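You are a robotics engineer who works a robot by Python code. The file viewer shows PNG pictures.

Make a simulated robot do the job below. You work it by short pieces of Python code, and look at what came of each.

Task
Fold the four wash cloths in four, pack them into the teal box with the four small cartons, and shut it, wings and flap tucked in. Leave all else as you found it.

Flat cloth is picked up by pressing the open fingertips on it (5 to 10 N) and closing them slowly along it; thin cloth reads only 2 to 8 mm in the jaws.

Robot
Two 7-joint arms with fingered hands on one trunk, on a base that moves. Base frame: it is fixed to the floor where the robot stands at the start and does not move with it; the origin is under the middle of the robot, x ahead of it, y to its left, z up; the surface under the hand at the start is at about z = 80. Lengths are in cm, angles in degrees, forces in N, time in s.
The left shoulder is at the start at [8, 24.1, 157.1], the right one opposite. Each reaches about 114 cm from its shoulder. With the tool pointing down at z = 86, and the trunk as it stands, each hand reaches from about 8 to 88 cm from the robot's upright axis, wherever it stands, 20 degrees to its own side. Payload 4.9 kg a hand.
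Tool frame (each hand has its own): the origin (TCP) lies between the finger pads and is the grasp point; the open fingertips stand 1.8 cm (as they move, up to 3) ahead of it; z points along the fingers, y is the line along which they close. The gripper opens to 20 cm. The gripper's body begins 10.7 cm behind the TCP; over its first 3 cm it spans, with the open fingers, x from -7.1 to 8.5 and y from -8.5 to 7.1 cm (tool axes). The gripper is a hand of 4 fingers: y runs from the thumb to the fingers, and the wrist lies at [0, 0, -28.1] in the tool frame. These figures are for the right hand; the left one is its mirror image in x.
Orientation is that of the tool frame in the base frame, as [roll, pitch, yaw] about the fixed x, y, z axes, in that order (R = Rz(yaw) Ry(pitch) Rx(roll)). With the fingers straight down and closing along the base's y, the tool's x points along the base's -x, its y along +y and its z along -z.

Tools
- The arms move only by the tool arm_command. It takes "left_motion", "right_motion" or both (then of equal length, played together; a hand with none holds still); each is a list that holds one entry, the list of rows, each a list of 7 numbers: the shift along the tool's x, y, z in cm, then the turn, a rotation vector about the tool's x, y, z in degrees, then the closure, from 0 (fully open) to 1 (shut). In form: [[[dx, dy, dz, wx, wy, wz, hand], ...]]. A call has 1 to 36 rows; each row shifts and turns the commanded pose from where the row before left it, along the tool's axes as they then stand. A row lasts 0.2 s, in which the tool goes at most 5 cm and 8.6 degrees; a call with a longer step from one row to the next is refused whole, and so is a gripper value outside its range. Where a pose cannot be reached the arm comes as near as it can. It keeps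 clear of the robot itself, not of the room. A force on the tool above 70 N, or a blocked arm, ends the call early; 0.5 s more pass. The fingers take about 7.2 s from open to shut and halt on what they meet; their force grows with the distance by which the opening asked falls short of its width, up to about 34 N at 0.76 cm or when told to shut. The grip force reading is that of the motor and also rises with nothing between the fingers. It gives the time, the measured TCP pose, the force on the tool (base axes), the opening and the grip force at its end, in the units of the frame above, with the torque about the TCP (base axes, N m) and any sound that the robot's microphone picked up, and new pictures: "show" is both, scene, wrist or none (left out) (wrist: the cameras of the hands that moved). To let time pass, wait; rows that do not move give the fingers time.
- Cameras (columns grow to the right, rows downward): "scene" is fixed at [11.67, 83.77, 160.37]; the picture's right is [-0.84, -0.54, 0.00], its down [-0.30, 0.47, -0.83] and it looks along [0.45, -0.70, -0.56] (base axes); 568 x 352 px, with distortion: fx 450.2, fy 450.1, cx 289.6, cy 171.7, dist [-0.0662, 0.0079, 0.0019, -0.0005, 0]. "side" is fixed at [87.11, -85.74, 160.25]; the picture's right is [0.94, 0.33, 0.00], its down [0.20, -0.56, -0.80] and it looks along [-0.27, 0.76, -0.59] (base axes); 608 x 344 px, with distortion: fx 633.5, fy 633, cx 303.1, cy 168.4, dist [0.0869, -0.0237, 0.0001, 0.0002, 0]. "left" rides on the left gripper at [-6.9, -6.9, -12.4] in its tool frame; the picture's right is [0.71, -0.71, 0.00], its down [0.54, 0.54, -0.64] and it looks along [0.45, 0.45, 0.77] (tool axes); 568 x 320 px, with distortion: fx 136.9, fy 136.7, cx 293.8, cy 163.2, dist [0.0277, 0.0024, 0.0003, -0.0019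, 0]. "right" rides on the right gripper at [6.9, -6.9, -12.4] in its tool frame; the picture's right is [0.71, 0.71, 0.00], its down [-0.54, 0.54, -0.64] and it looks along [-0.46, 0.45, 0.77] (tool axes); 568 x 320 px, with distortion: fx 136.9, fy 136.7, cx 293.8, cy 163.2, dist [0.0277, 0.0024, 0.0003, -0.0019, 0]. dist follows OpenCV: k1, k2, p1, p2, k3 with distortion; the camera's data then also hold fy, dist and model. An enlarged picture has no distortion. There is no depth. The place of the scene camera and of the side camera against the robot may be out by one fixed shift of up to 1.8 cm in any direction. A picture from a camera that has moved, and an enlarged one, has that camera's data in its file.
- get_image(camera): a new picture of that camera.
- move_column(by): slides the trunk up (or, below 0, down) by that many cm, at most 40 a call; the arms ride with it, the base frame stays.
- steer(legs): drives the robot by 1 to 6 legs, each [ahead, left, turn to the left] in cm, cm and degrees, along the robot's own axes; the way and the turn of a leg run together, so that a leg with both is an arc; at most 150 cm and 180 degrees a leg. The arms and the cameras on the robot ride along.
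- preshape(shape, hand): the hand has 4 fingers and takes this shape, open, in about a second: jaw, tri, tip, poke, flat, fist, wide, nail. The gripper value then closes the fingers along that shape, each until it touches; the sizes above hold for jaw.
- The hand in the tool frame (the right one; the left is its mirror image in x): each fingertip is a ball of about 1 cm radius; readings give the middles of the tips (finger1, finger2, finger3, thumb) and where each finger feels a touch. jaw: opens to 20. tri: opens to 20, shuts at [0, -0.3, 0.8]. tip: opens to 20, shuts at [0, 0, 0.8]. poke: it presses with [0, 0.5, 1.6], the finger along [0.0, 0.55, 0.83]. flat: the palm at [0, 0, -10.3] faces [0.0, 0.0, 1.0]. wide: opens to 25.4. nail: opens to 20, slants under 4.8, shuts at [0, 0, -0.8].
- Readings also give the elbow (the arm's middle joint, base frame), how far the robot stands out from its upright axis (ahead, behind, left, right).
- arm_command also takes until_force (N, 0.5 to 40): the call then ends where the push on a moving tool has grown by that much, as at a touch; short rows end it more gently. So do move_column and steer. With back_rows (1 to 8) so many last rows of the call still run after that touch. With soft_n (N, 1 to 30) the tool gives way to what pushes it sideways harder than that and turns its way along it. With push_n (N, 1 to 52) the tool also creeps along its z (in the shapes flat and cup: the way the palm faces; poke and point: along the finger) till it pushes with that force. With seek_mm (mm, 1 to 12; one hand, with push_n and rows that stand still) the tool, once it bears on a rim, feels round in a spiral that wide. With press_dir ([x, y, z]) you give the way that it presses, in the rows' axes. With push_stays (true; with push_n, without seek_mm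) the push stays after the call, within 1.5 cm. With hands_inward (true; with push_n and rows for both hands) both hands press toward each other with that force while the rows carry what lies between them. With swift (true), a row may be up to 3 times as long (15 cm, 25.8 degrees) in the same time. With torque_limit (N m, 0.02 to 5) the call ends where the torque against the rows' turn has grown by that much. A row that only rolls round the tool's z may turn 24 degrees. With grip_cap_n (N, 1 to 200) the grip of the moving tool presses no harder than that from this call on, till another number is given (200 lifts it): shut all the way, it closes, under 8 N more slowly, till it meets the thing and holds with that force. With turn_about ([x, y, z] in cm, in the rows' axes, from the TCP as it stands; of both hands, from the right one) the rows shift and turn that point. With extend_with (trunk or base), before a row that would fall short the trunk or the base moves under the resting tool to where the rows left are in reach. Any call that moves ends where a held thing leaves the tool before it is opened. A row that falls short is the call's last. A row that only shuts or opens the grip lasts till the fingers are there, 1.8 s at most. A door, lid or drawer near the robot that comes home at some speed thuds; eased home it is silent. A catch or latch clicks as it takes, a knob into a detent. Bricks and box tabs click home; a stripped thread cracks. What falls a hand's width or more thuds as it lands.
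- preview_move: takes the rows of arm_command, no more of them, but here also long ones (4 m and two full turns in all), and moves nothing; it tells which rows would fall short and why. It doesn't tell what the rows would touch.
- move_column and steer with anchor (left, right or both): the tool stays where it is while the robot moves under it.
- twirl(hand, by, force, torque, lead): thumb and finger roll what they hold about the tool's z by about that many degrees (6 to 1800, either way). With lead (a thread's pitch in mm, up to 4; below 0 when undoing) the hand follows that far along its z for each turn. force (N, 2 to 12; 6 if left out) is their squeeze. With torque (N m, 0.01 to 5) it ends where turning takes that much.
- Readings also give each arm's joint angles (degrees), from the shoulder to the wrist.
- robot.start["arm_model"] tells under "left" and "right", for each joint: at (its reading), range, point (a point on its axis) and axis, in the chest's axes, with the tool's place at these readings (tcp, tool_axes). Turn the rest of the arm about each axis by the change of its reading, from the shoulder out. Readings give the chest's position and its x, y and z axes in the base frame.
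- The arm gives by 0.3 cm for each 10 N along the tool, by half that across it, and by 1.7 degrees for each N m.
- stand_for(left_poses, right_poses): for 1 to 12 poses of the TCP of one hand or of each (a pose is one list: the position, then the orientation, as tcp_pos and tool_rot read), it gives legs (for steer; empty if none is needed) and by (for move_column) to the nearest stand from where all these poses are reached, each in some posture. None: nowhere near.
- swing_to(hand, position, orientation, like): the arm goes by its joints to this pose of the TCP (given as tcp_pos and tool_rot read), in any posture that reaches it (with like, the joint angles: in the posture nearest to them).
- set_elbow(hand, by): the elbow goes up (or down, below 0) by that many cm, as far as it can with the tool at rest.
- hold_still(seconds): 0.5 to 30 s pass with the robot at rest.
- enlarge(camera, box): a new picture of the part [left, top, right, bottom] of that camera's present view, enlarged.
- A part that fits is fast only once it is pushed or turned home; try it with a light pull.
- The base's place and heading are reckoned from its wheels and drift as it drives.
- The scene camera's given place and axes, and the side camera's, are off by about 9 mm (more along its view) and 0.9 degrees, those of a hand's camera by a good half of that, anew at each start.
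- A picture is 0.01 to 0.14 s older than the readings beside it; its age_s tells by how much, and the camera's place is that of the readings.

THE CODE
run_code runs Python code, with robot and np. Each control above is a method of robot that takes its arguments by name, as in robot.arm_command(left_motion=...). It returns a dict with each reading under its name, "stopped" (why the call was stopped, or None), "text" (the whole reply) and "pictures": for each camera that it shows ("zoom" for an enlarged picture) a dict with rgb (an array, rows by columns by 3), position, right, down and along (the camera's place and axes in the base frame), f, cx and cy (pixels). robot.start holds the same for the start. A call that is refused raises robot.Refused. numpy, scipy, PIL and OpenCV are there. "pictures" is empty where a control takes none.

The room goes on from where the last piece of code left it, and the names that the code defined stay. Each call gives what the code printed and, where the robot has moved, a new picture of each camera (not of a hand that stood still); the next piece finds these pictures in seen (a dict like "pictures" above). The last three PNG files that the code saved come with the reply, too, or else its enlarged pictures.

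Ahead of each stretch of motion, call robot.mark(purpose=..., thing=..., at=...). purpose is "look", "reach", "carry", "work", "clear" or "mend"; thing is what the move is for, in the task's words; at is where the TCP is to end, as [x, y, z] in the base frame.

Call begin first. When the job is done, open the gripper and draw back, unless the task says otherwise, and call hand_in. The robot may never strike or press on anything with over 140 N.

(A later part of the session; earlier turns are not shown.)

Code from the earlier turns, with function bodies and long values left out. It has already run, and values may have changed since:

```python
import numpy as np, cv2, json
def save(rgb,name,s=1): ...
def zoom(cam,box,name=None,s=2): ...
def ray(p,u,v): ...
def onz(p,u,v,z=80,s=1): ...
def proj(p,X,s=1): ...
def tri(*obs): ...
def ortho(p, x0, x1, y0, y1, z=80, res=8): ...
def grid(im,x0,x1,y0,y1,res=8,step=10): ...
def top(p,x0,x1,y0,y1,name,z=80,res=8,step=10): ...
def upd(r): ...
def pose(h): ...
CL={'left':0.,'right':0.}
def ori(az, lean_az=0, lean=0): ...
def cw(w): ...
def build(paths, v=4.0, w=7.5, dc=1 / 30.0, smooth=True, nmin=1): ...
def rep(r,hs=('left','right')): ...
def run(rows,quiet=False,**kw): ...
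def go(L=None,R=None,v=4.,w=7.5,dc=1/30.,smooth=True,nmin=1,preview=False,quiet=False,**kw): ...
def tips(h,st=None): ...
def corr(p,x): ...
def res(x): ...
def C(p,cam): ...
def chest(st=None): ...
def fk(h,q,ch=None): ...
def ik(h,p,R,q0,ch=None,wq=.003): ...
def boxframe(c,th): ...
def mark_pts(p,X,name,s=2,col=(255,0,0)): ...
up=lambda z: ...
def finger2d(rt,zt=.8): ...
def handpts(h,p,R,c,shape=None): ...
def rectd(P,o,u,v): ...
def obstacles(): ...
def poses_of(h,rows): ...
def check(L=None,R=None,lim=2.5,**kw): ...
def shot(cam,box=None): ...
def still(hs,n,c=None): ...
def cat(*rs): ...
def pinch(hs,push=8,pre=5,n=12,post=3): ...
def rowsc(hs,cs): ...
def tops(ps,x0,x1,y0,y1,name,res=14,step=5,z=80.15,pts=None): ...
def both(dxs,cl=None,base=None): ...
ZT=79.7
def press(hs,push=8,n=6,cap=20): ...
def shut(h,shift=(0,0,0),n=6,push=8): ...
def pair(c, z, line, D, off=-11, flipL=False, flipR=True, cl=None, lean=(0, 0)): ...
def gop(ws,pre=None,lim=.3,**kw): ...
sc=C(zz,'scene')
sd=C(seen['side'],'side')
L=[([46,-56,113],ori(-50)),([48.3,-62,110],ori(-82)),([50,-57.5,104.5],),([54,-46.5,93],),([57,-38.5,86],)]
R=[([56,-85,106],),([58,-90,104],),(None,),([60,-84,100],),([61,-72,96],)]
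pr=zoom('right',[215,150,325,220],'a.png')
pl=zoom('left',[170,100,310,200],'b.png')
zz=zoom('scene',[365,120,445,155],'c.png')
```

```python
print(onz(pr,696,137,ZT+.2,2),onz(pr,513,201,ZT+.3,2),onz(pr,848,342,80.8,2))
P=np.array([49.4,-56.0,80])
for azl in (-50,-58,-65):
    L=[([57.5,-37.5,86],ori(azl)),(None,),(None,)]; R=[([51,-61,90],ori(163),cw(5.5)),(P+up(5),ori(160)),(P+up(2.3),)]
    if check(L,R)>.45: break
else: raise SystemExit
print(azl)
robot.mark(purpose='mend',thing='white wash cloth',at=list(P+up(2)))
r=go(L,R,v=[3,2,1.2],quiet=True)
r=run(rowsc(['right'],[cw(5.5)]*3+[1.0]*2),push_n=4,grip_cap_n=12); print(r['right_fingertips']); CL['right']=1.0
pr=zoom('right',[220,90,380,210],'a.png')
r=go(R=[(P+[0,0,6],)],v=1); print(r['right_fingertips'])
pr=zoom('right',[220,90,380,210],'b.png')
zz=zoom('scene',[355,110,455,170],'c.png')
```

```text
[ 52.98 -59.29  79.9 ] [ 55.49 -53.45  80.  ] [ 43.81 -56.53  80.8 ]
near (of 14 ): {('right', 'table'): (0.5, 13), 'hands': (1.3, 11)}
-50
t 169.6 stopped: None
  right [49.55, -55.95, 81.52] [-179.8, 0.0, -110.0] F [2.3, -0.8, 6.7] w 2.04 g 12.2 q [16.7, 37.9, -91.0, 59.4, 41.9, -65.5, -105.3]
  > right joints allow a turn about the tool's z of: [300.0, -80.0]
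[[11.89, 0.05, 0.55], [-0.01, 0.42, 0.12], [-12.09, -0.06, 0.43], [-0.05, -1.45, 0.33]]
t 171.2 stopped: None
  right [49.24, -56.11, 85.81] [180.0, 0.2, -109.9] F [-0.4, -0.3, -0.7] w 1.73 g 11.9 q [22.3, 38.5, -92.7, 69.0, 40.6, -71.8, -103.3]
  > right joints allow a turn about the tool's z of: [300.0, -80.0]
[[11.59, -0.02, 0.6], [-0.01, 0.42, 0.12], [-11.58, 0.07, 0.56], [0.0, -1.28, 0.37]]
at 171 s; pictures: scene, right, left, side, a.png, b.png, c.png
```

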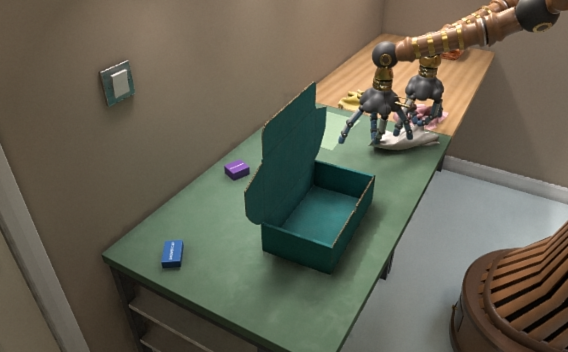

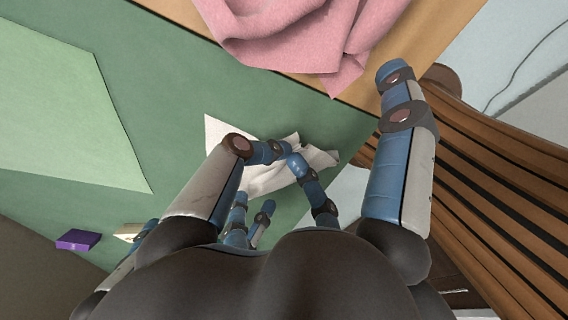

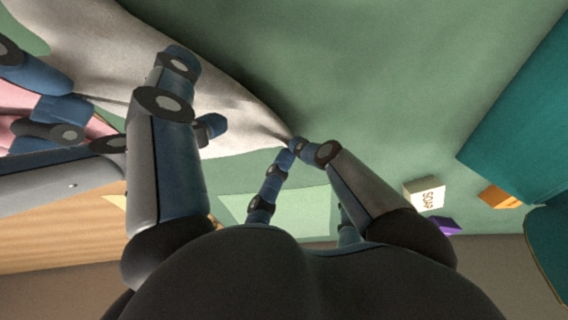

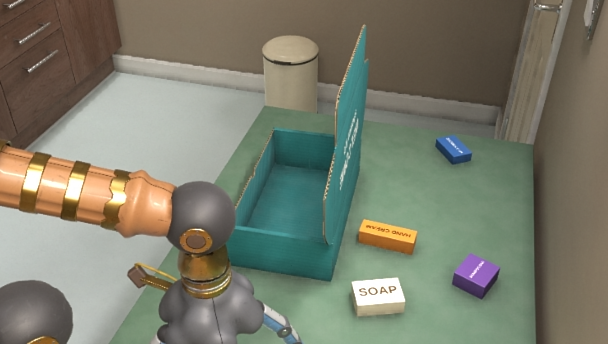

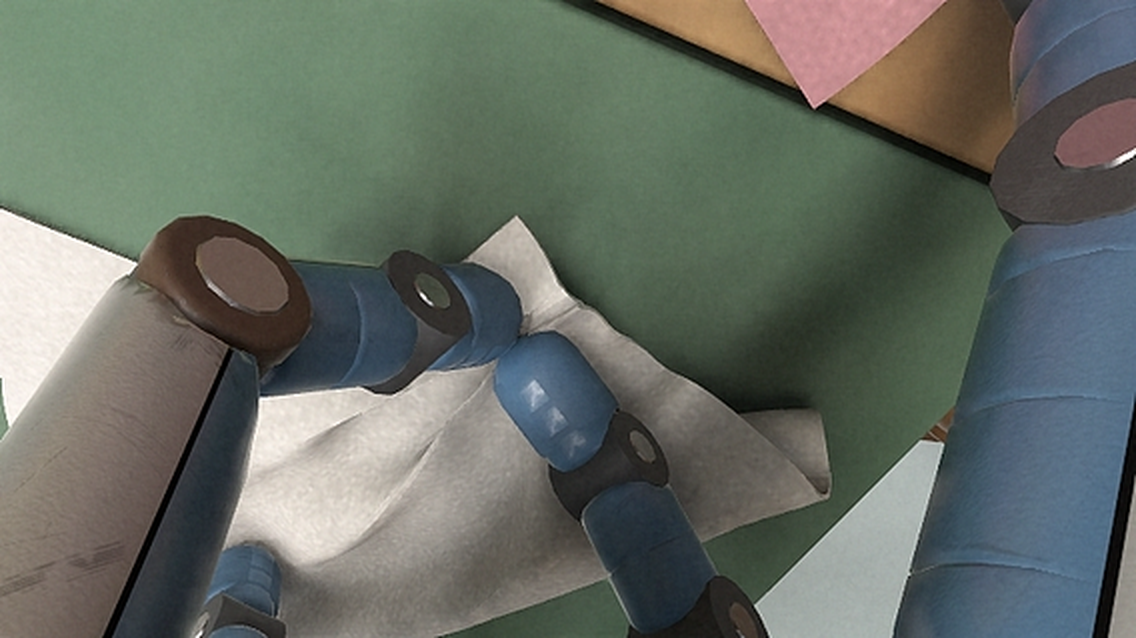

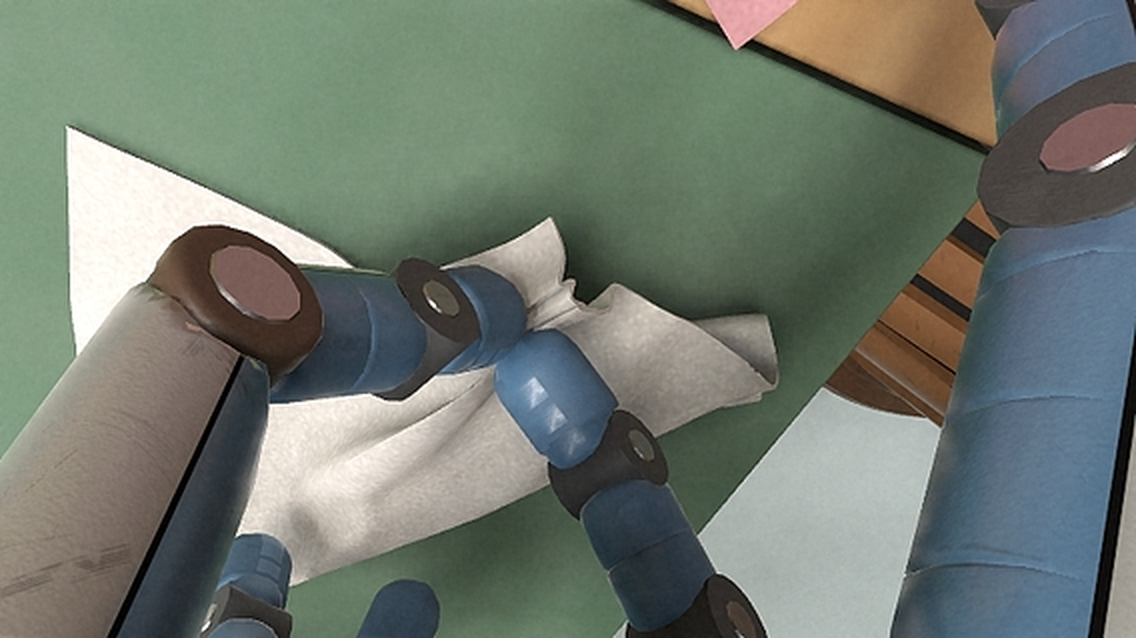

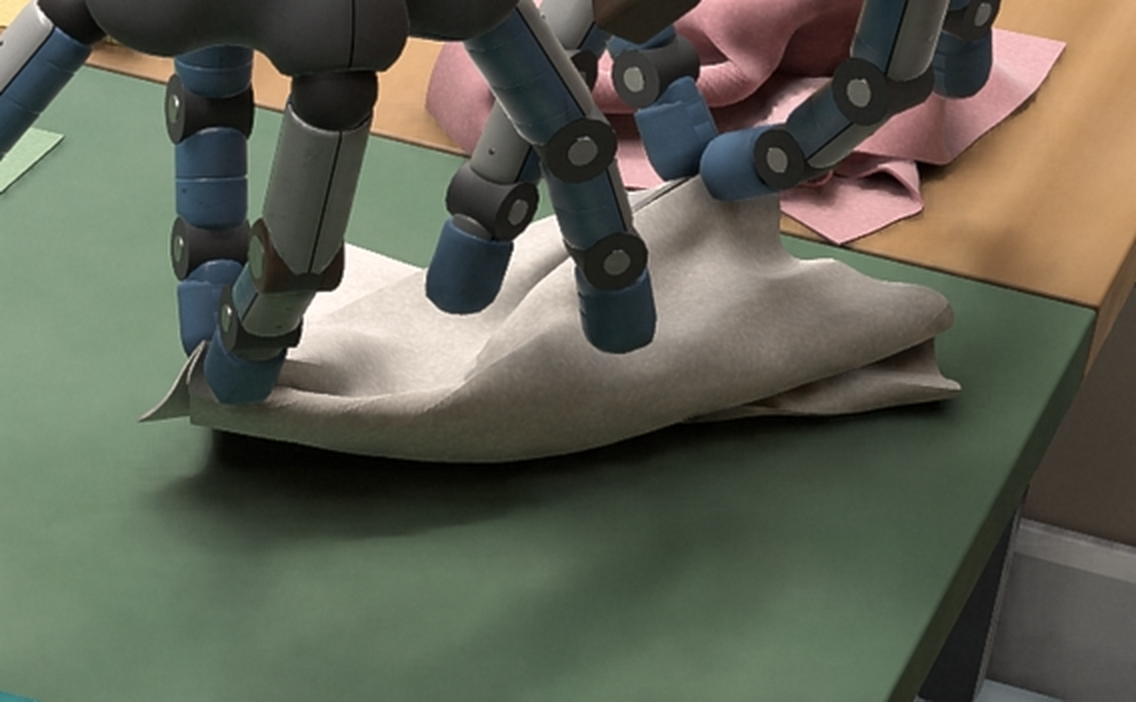

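```python
robot.mark(purpose='work',thing='white wash cloth',at=[37,-52,106])
ws=[pair((53,-47),93,62,20.3,off=-13),pair((51,-48),106,45,20.3,off=-12),pair((47,-50),107,3.3,20.5,off=-12)]
go([w[0] for w in ws],[w[1] for w in ws],preview=True)
r=gop(ws,v=[1.2,2,2],w=5); print(r['left_elbow'],r['right_elbow'],r['right_fingertips'])
zz=zoom('scene',[360,60,480,175],'c.png')
zs=zoom('side',[0,190,260,344],'a.png')
```

```text
every row is in reach
left fingertips at the last pose, as now bent (base frame): [[45.7, -47.6, 106.2], [57.2, -50.5, 106.0], [68.7, -51.1, 106.3], [57.3, -48.6, 106.0]]
right fingertips at the last pose, as now bent (base frame): [[25.3, -48.7, 106.4], [36.9, -50.0, 106.9], [48.3, -52.2, 106.4], [36.6, -51.8, 106.6]]
near (of 24 ): {'hands': (1.0, 19)}
t 175.6 stopped: stopped in row 14 (right hand): the held thing left the tool; the commanded pose is now the measured one
  left [58.02, -40.97, 105.71] [-179.9, -0.4, 32.9] F [1.1, 2.1, -2.7] w 0.0 g 10.3 q [-51.3, 77.0, 116.4, 87.9, -76.4, -63.3, -100.4]
  right [43.8, -55.13, 105.7] [-180.0, 0.2, -147.1] F [0.1, -0.6, -1.4] w 0.88 g 0.0 q [32.5, 34.9, -86.8, 102.8, 35.5, -102.1, -60.3]
  > left joints allow a turn about the tool's z of: [10.0, -270.0]
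  > right joints allow a turn about the tool's z of: [260.0, -140.0]
  > stopped in row 14 (right hand): the held thing left the tool; the commanded pose is now the measured one
[27.9, -63.1, 153.1] [22.2, -90.4, 128.5] [[14.19, -0.06, -0.96], [-0.01, 1.02, 0.72], [-14.18, -0.01, -0.97], [-0.02, -1.49, 0.71]]
at 176 s; pictures: scene, right, left, side, c.png, a.png
```

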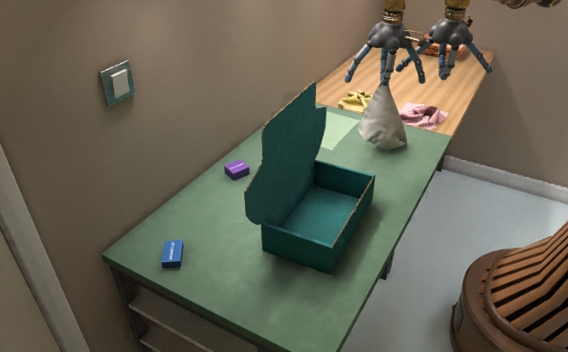

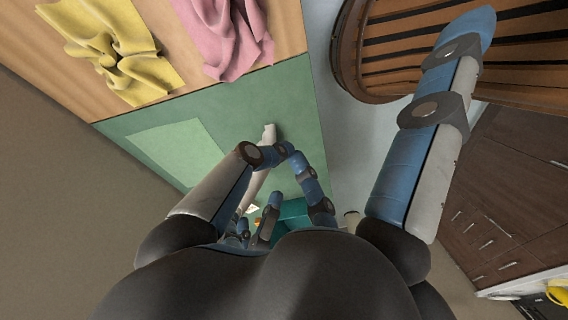

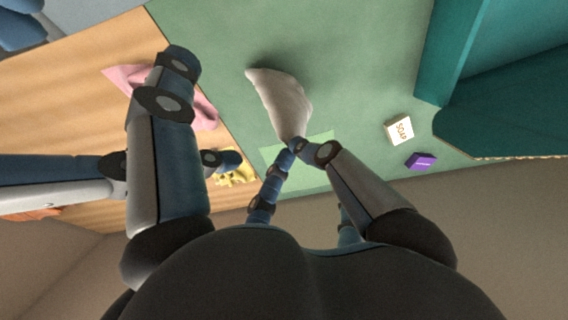

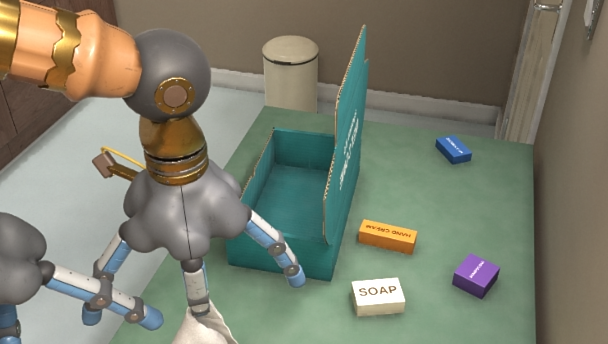

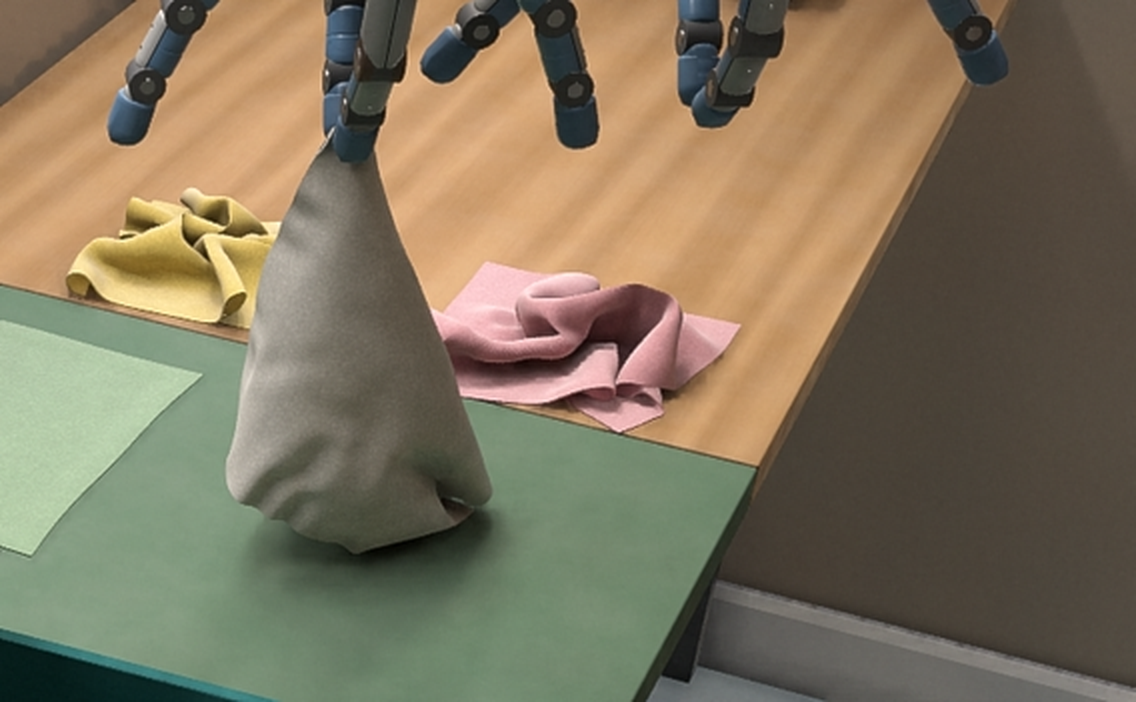

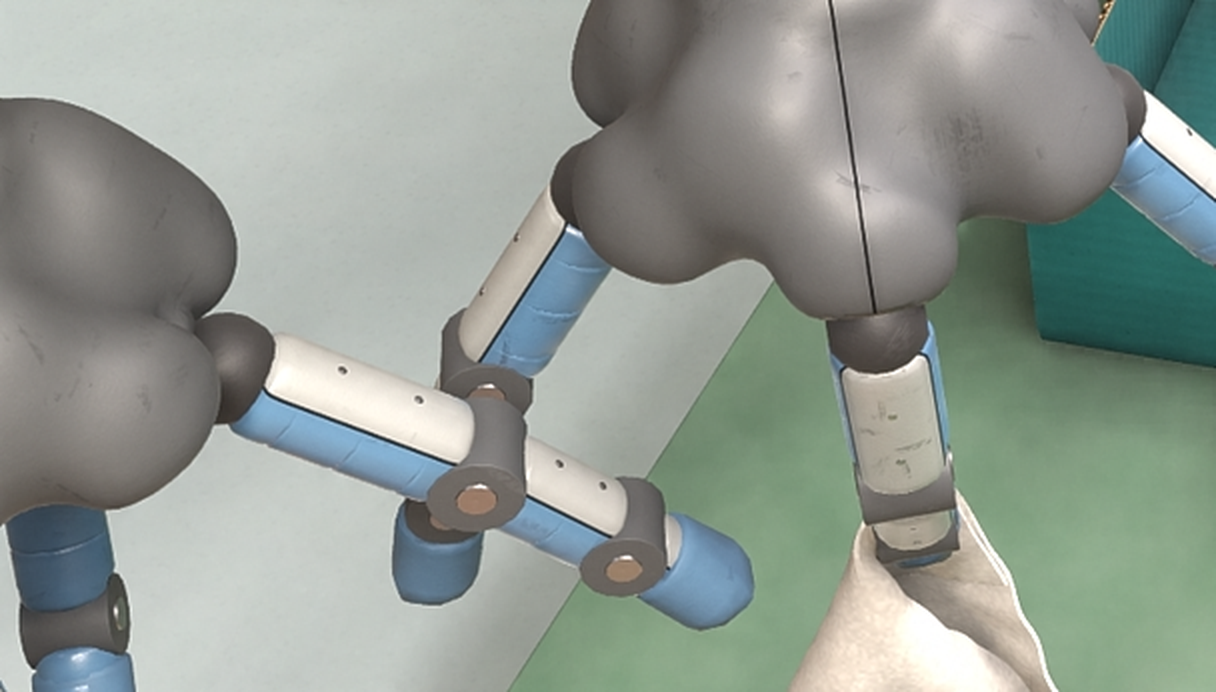

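```python
robot.mark(purpose='mend',thing='white wash cloth',at=[52,-52,114])
CL['right']=cw(.9)
L=[([58,-41,108],),([52,-50,115],ori(-60))]; R=[([42,-62,105],None,cw(2)),([48,-82,102],ori(150),cw(5.5))]
if check(L,R)>.3: r=go(L,R,v=2.5); print(r['left_elbow'])
zz=zoom('scene',[360,50,470,160],'c.png')
pl=zoom('left',[210,30,350,170],'a.png'); pr=zoom('right',[170,130,330,260],'b.png')
```

```text
near (of 16 ): {'hands': (1.9, 0)}
t 180.4 stopped: None
  left [52.05, -49.91, 115.05] [-179.9, 0.0, 29.9] F [1.0, 1.7, -1.8] w 0.0 g 9.6 q [-65.4, 85.8, 114.7, 102.0, -79.9, -66.9, -100.1]
  right [48.03, -82.02, 102.01] [179.8, 0.1, -120.1] F [-0.1, -0.2, -0.1] w 5.58 g 0.0 q [65.3, 48.0, -103.8, 102.3, 46.1, -88.1, -106.4]
  > left joints allow a turn about the tool's z of: [100.0, -270.0]
  > right joints allow a turn about the tool's z of: [320.0, -90.0]
[20.0, -70.7, 160.2]
at 182 s; pictures: scene, right, left, side, c.png, a.png, b.png
```

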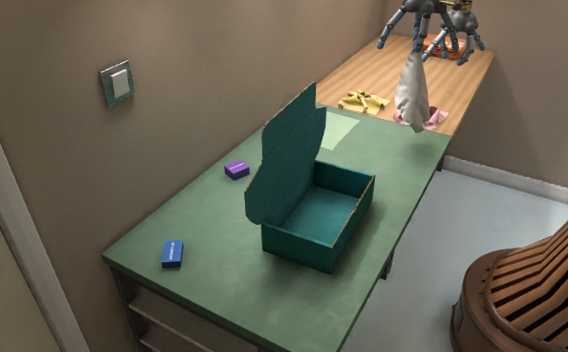

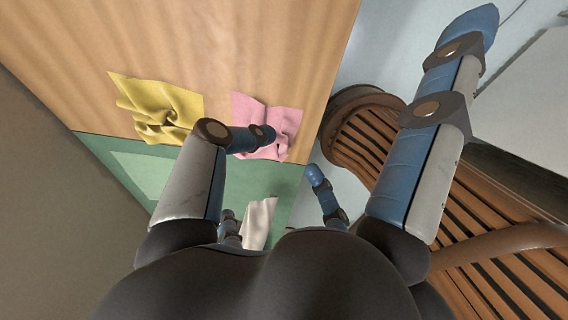

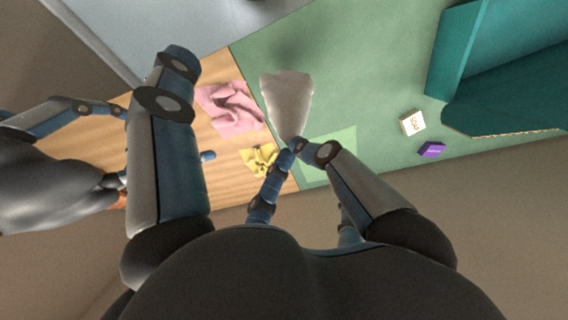

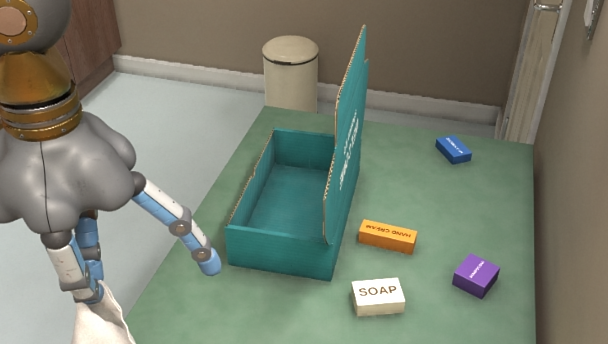

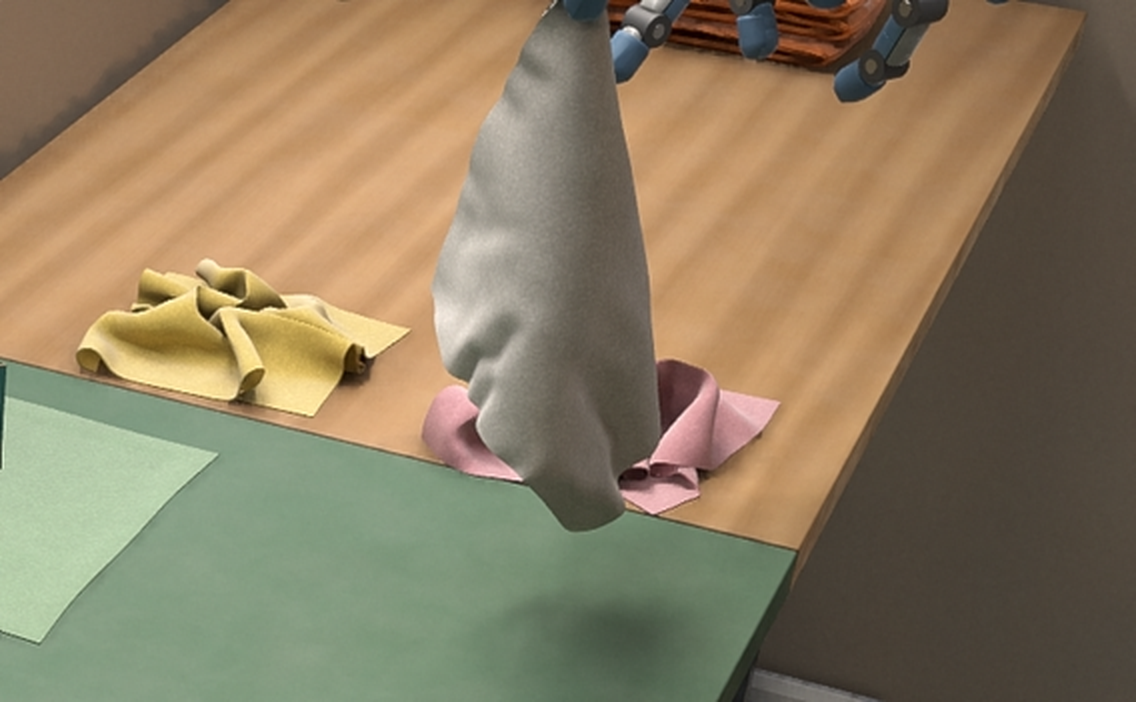

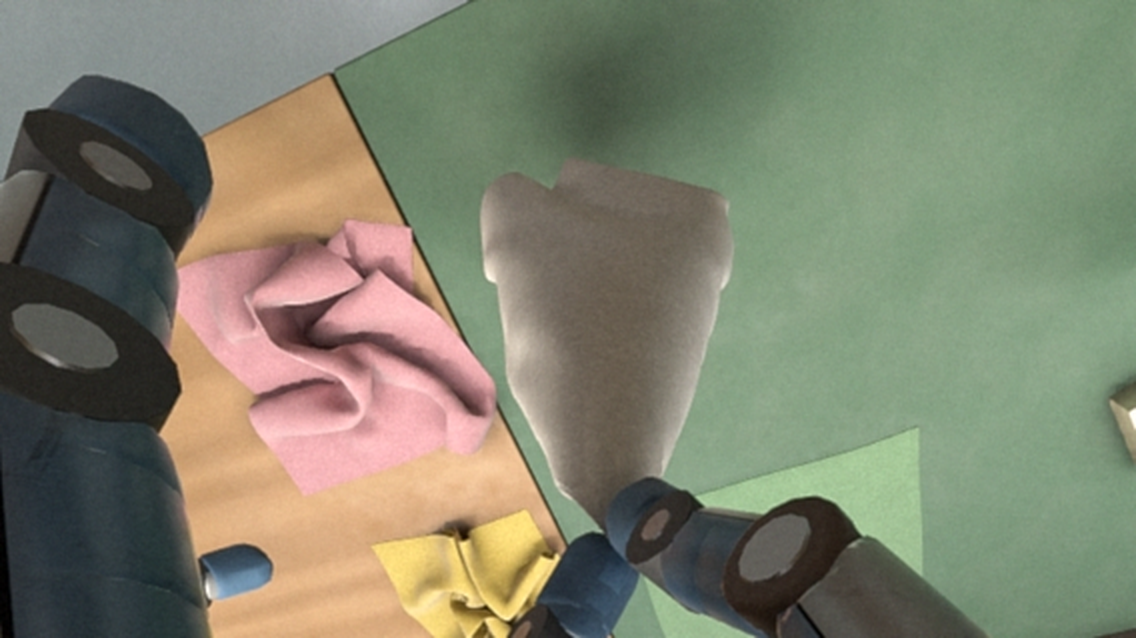

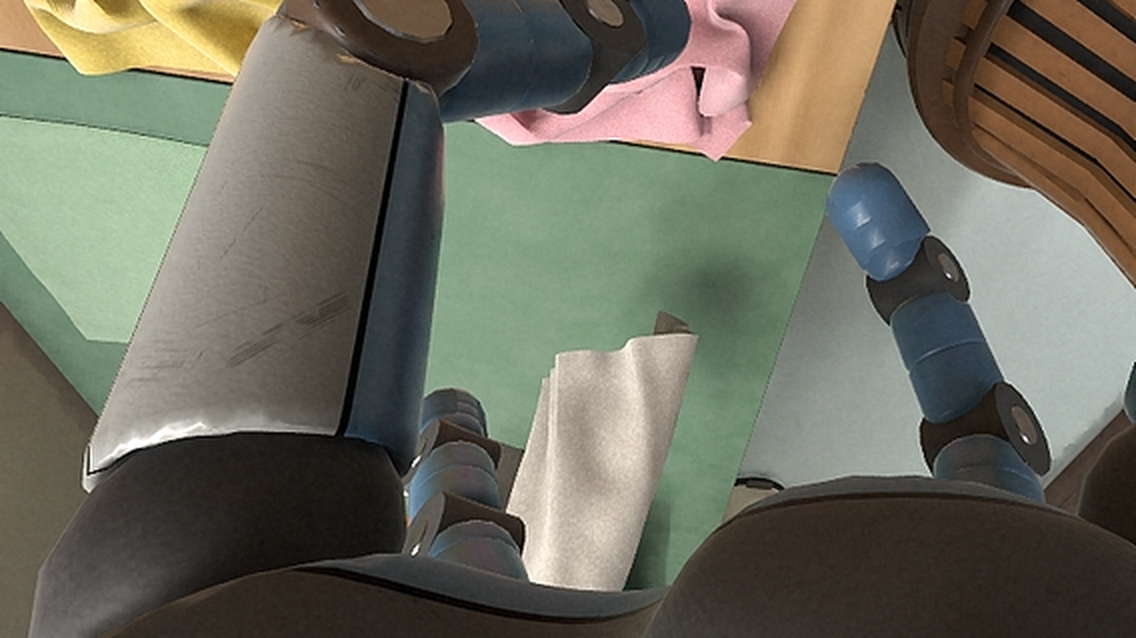

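```python
robot.mark(purpose='look',thing='white wash cloth',at=[55,-45,114])
L=[([54,-47,114.5],ori(0))]
if check(L)>1: r=go(L,w=6,quiet=True)
zz=zoom('scene',[365,50,455,150],'a.png')
L=[([55,-45,114],ori(60))]
if check(L)>1: r=go(L,w=6); print(r['left_elbow'])
zz=zoom('scene',[365,50,455,150],'b.png')
zs=zoom('side',[40,240,240,344],'c.png')
```

```text
near (of 17 ): {}
near (of 16 ): {}
t 188.1 stopped: None
  left [54.98, -44.96, 114.02] [179.9, -0.3, 149.8] F [0.5, 1.6, -0.3] w 0.0 g 9.9 q [-56.9, 88.0, 118.2, 98.5, -83.4, -62.4, 15.6]
  > left joints allow a turn about the tool's z of: [190.0, -150.0]
[25.5, -67.2, 161.8]
at 189 s; pictures: scene, left, side, a.png, b.png, c.png
```

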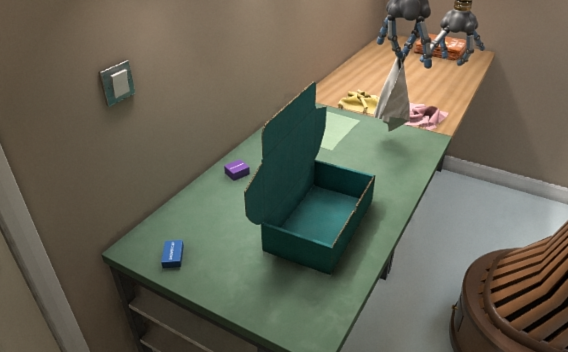

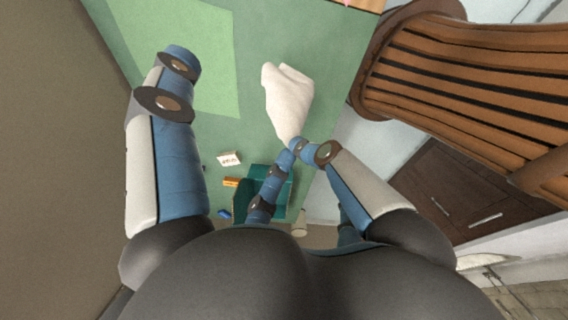

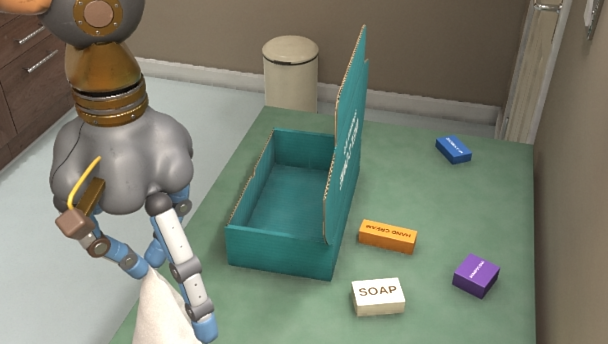

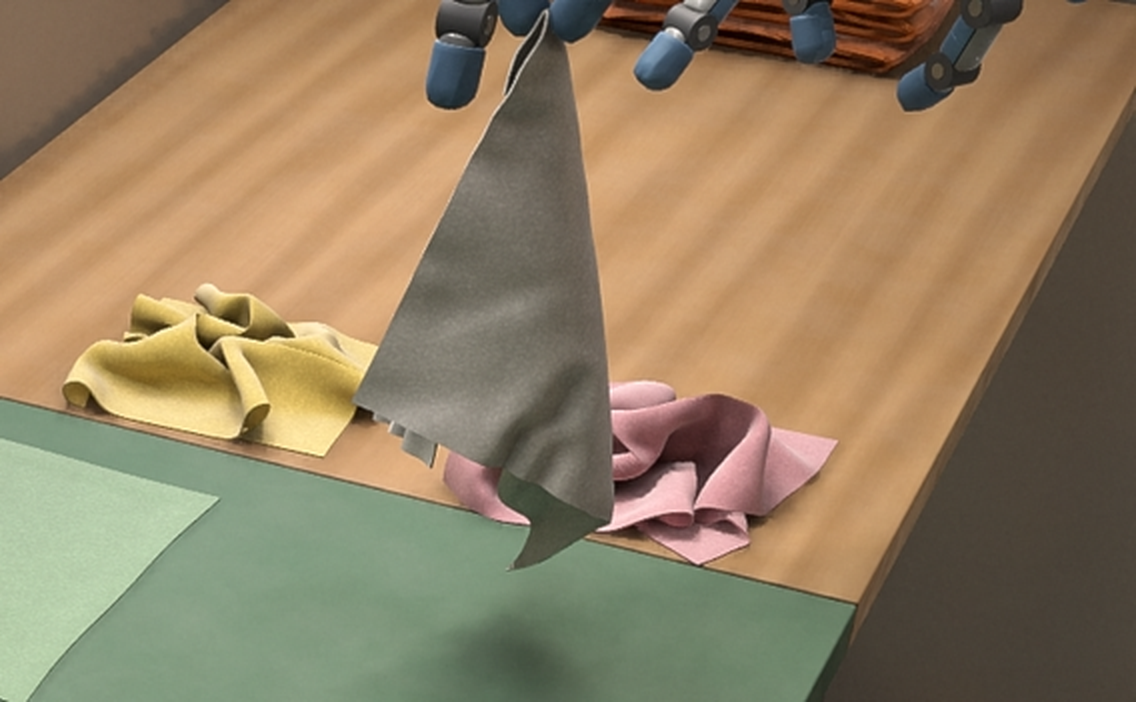

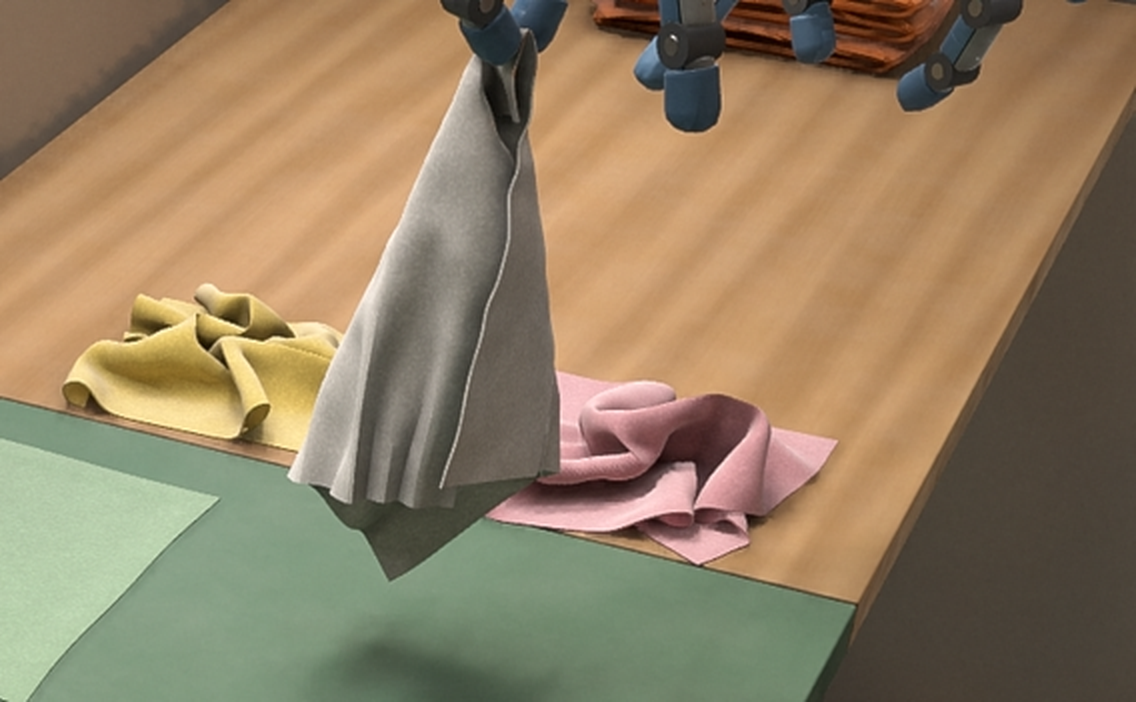

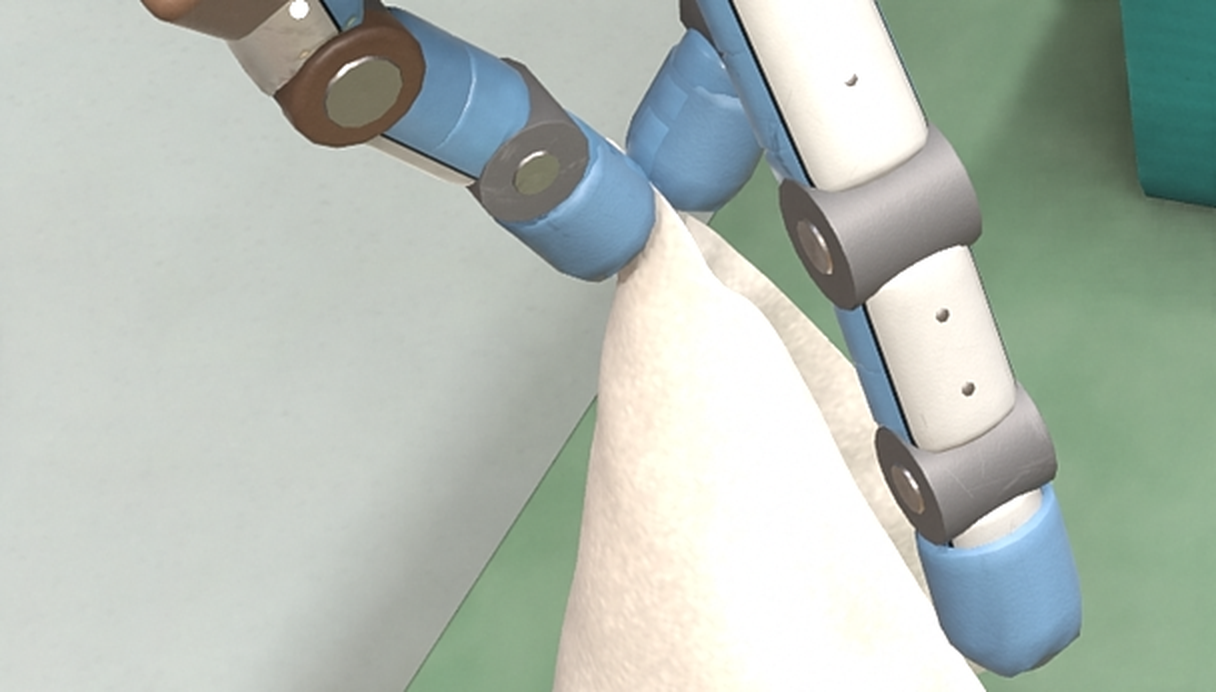

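```python
robot.mark(purpose='mend',thing='white wash cloth',at=[64,-41,86])
L=[([42,-55,114],),([42,-55,111],),([46,-52.5,105],),([56,-46,93],),([64,-41,86],)]
R=[([46,-88,102],),(None,),(None,),(None,),([42,-76,98],ori(120))]
go(L,R,preview=True)
if check(L,R)>1: r=go(L,R,v=[2.5,2,2,2,1.8],w=6); print(r['left_elbow'])
zz=zoom('scene',[340,100,460,185],'c.png')
pl=shot('left'); pr=shot('right'); tops([pl,pr],30,75,-70,-28,'b.png',res=15,z=ZT)
```

```text
every row is in reach
left fingertips at the last pose, as now bent (base frame): [[74.1, -46.8, 85.2], [64.3, -40.0, 85.0], [54.0, -35.2, 85.3], [63.7, -41.6, 85.0]]
right fingertips at the last pose, as now bent (base frame): [[29.4, -83.2, 99.3], [40.2, -72.7, 97.1], [54.6, -68.6, 99.3], [43.9, -79.2, 97.2]]
near (of 31 ): {}
t 196.2 stopped: None
  left [64.16, -41.02, 86.02] [179.9, -0.4, 150.1] F [0.1, 0.7, -0.7] w 0.0 g 9.9 q [-30.4, 58.8, 114.1, 40.1, -85.3, -51.6, 41.6]
  right [42.11, -75.81, 98.01] [-180.0, 0.0, -149.9] F [0.1, -0.1, -1.2] w 5.61 g 0.0 q [71.7, 35.3, -108.7, 106.3, 33.0, -92.8, -76.9]
  > left joints allow a turn about the tool's z of: [210.0, -130.0]
  > right joints allow a turn about the tool's z of: [280.0, -140.0]
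[32.1, -47.4, 140.3]
at 197 s; pictures: scene, right, left, side, c.png, b.png
```

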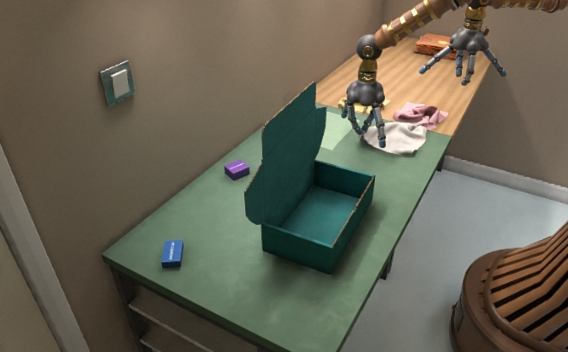

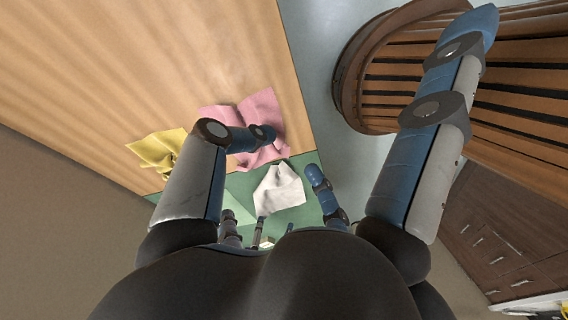

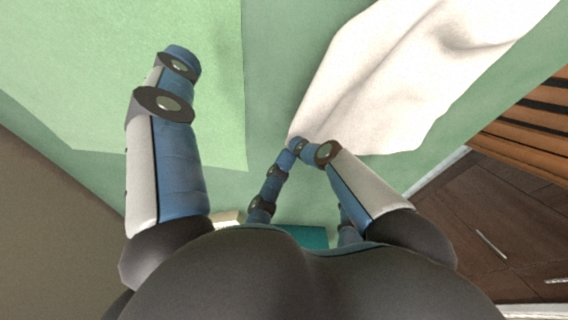

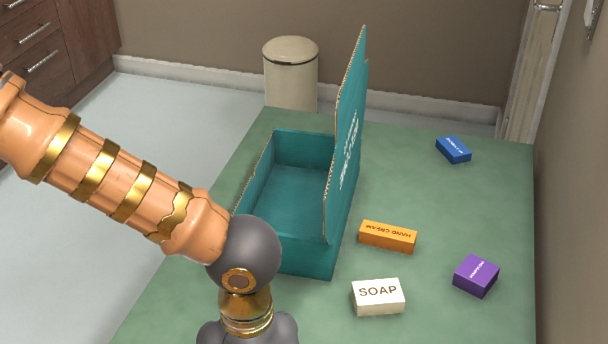

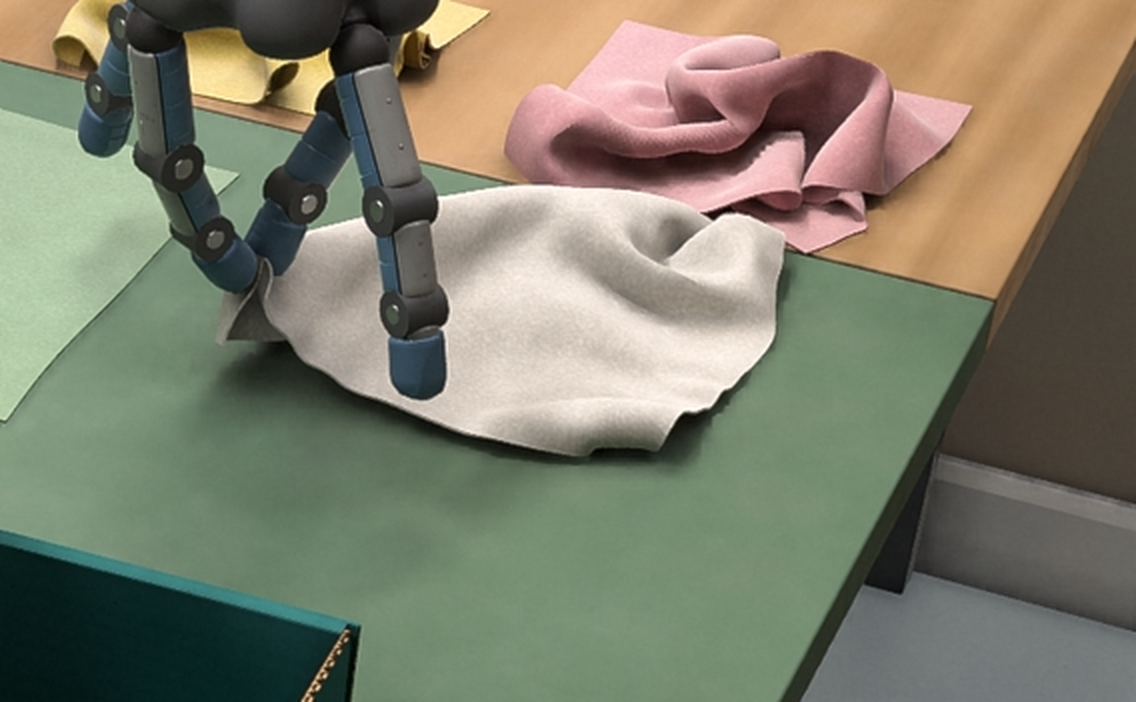

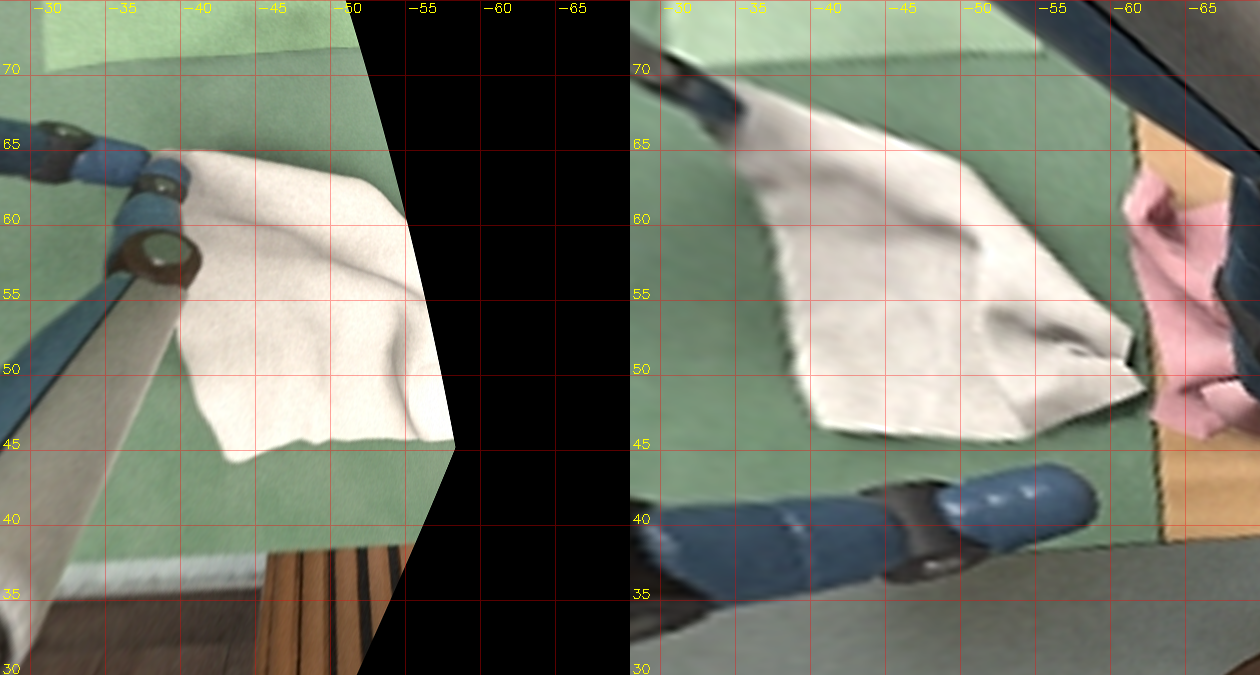

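```python
r=upd(robot.set_elbow(hand='left',by=-20)); rep(r,['left']); print(r['left_elbow'])
pl=zoom('left',[340,90,480,180],'a.png'); pr=zoom('right',[240,150,320,225],'b.png')
zz=zoom('scene',[385,138,425,163],'c.png')
```

```text
t 203.3 stopped: None
  left [64.15, -40.92, 86.03] [179.8, -0.4, 150.1] F [0.7, 2.0, -2.3] w 0.0 g 9.7 q [-19.1, 35.0, 27.2, 40.2, -16.3, -72.8, 60.9]
  > left hand out of reach, approached as far as the arm can: row 1
[25.6, -39.4, 130.4]
at 203 s; pictures: scene, side, a.png, b.png, c.png
```

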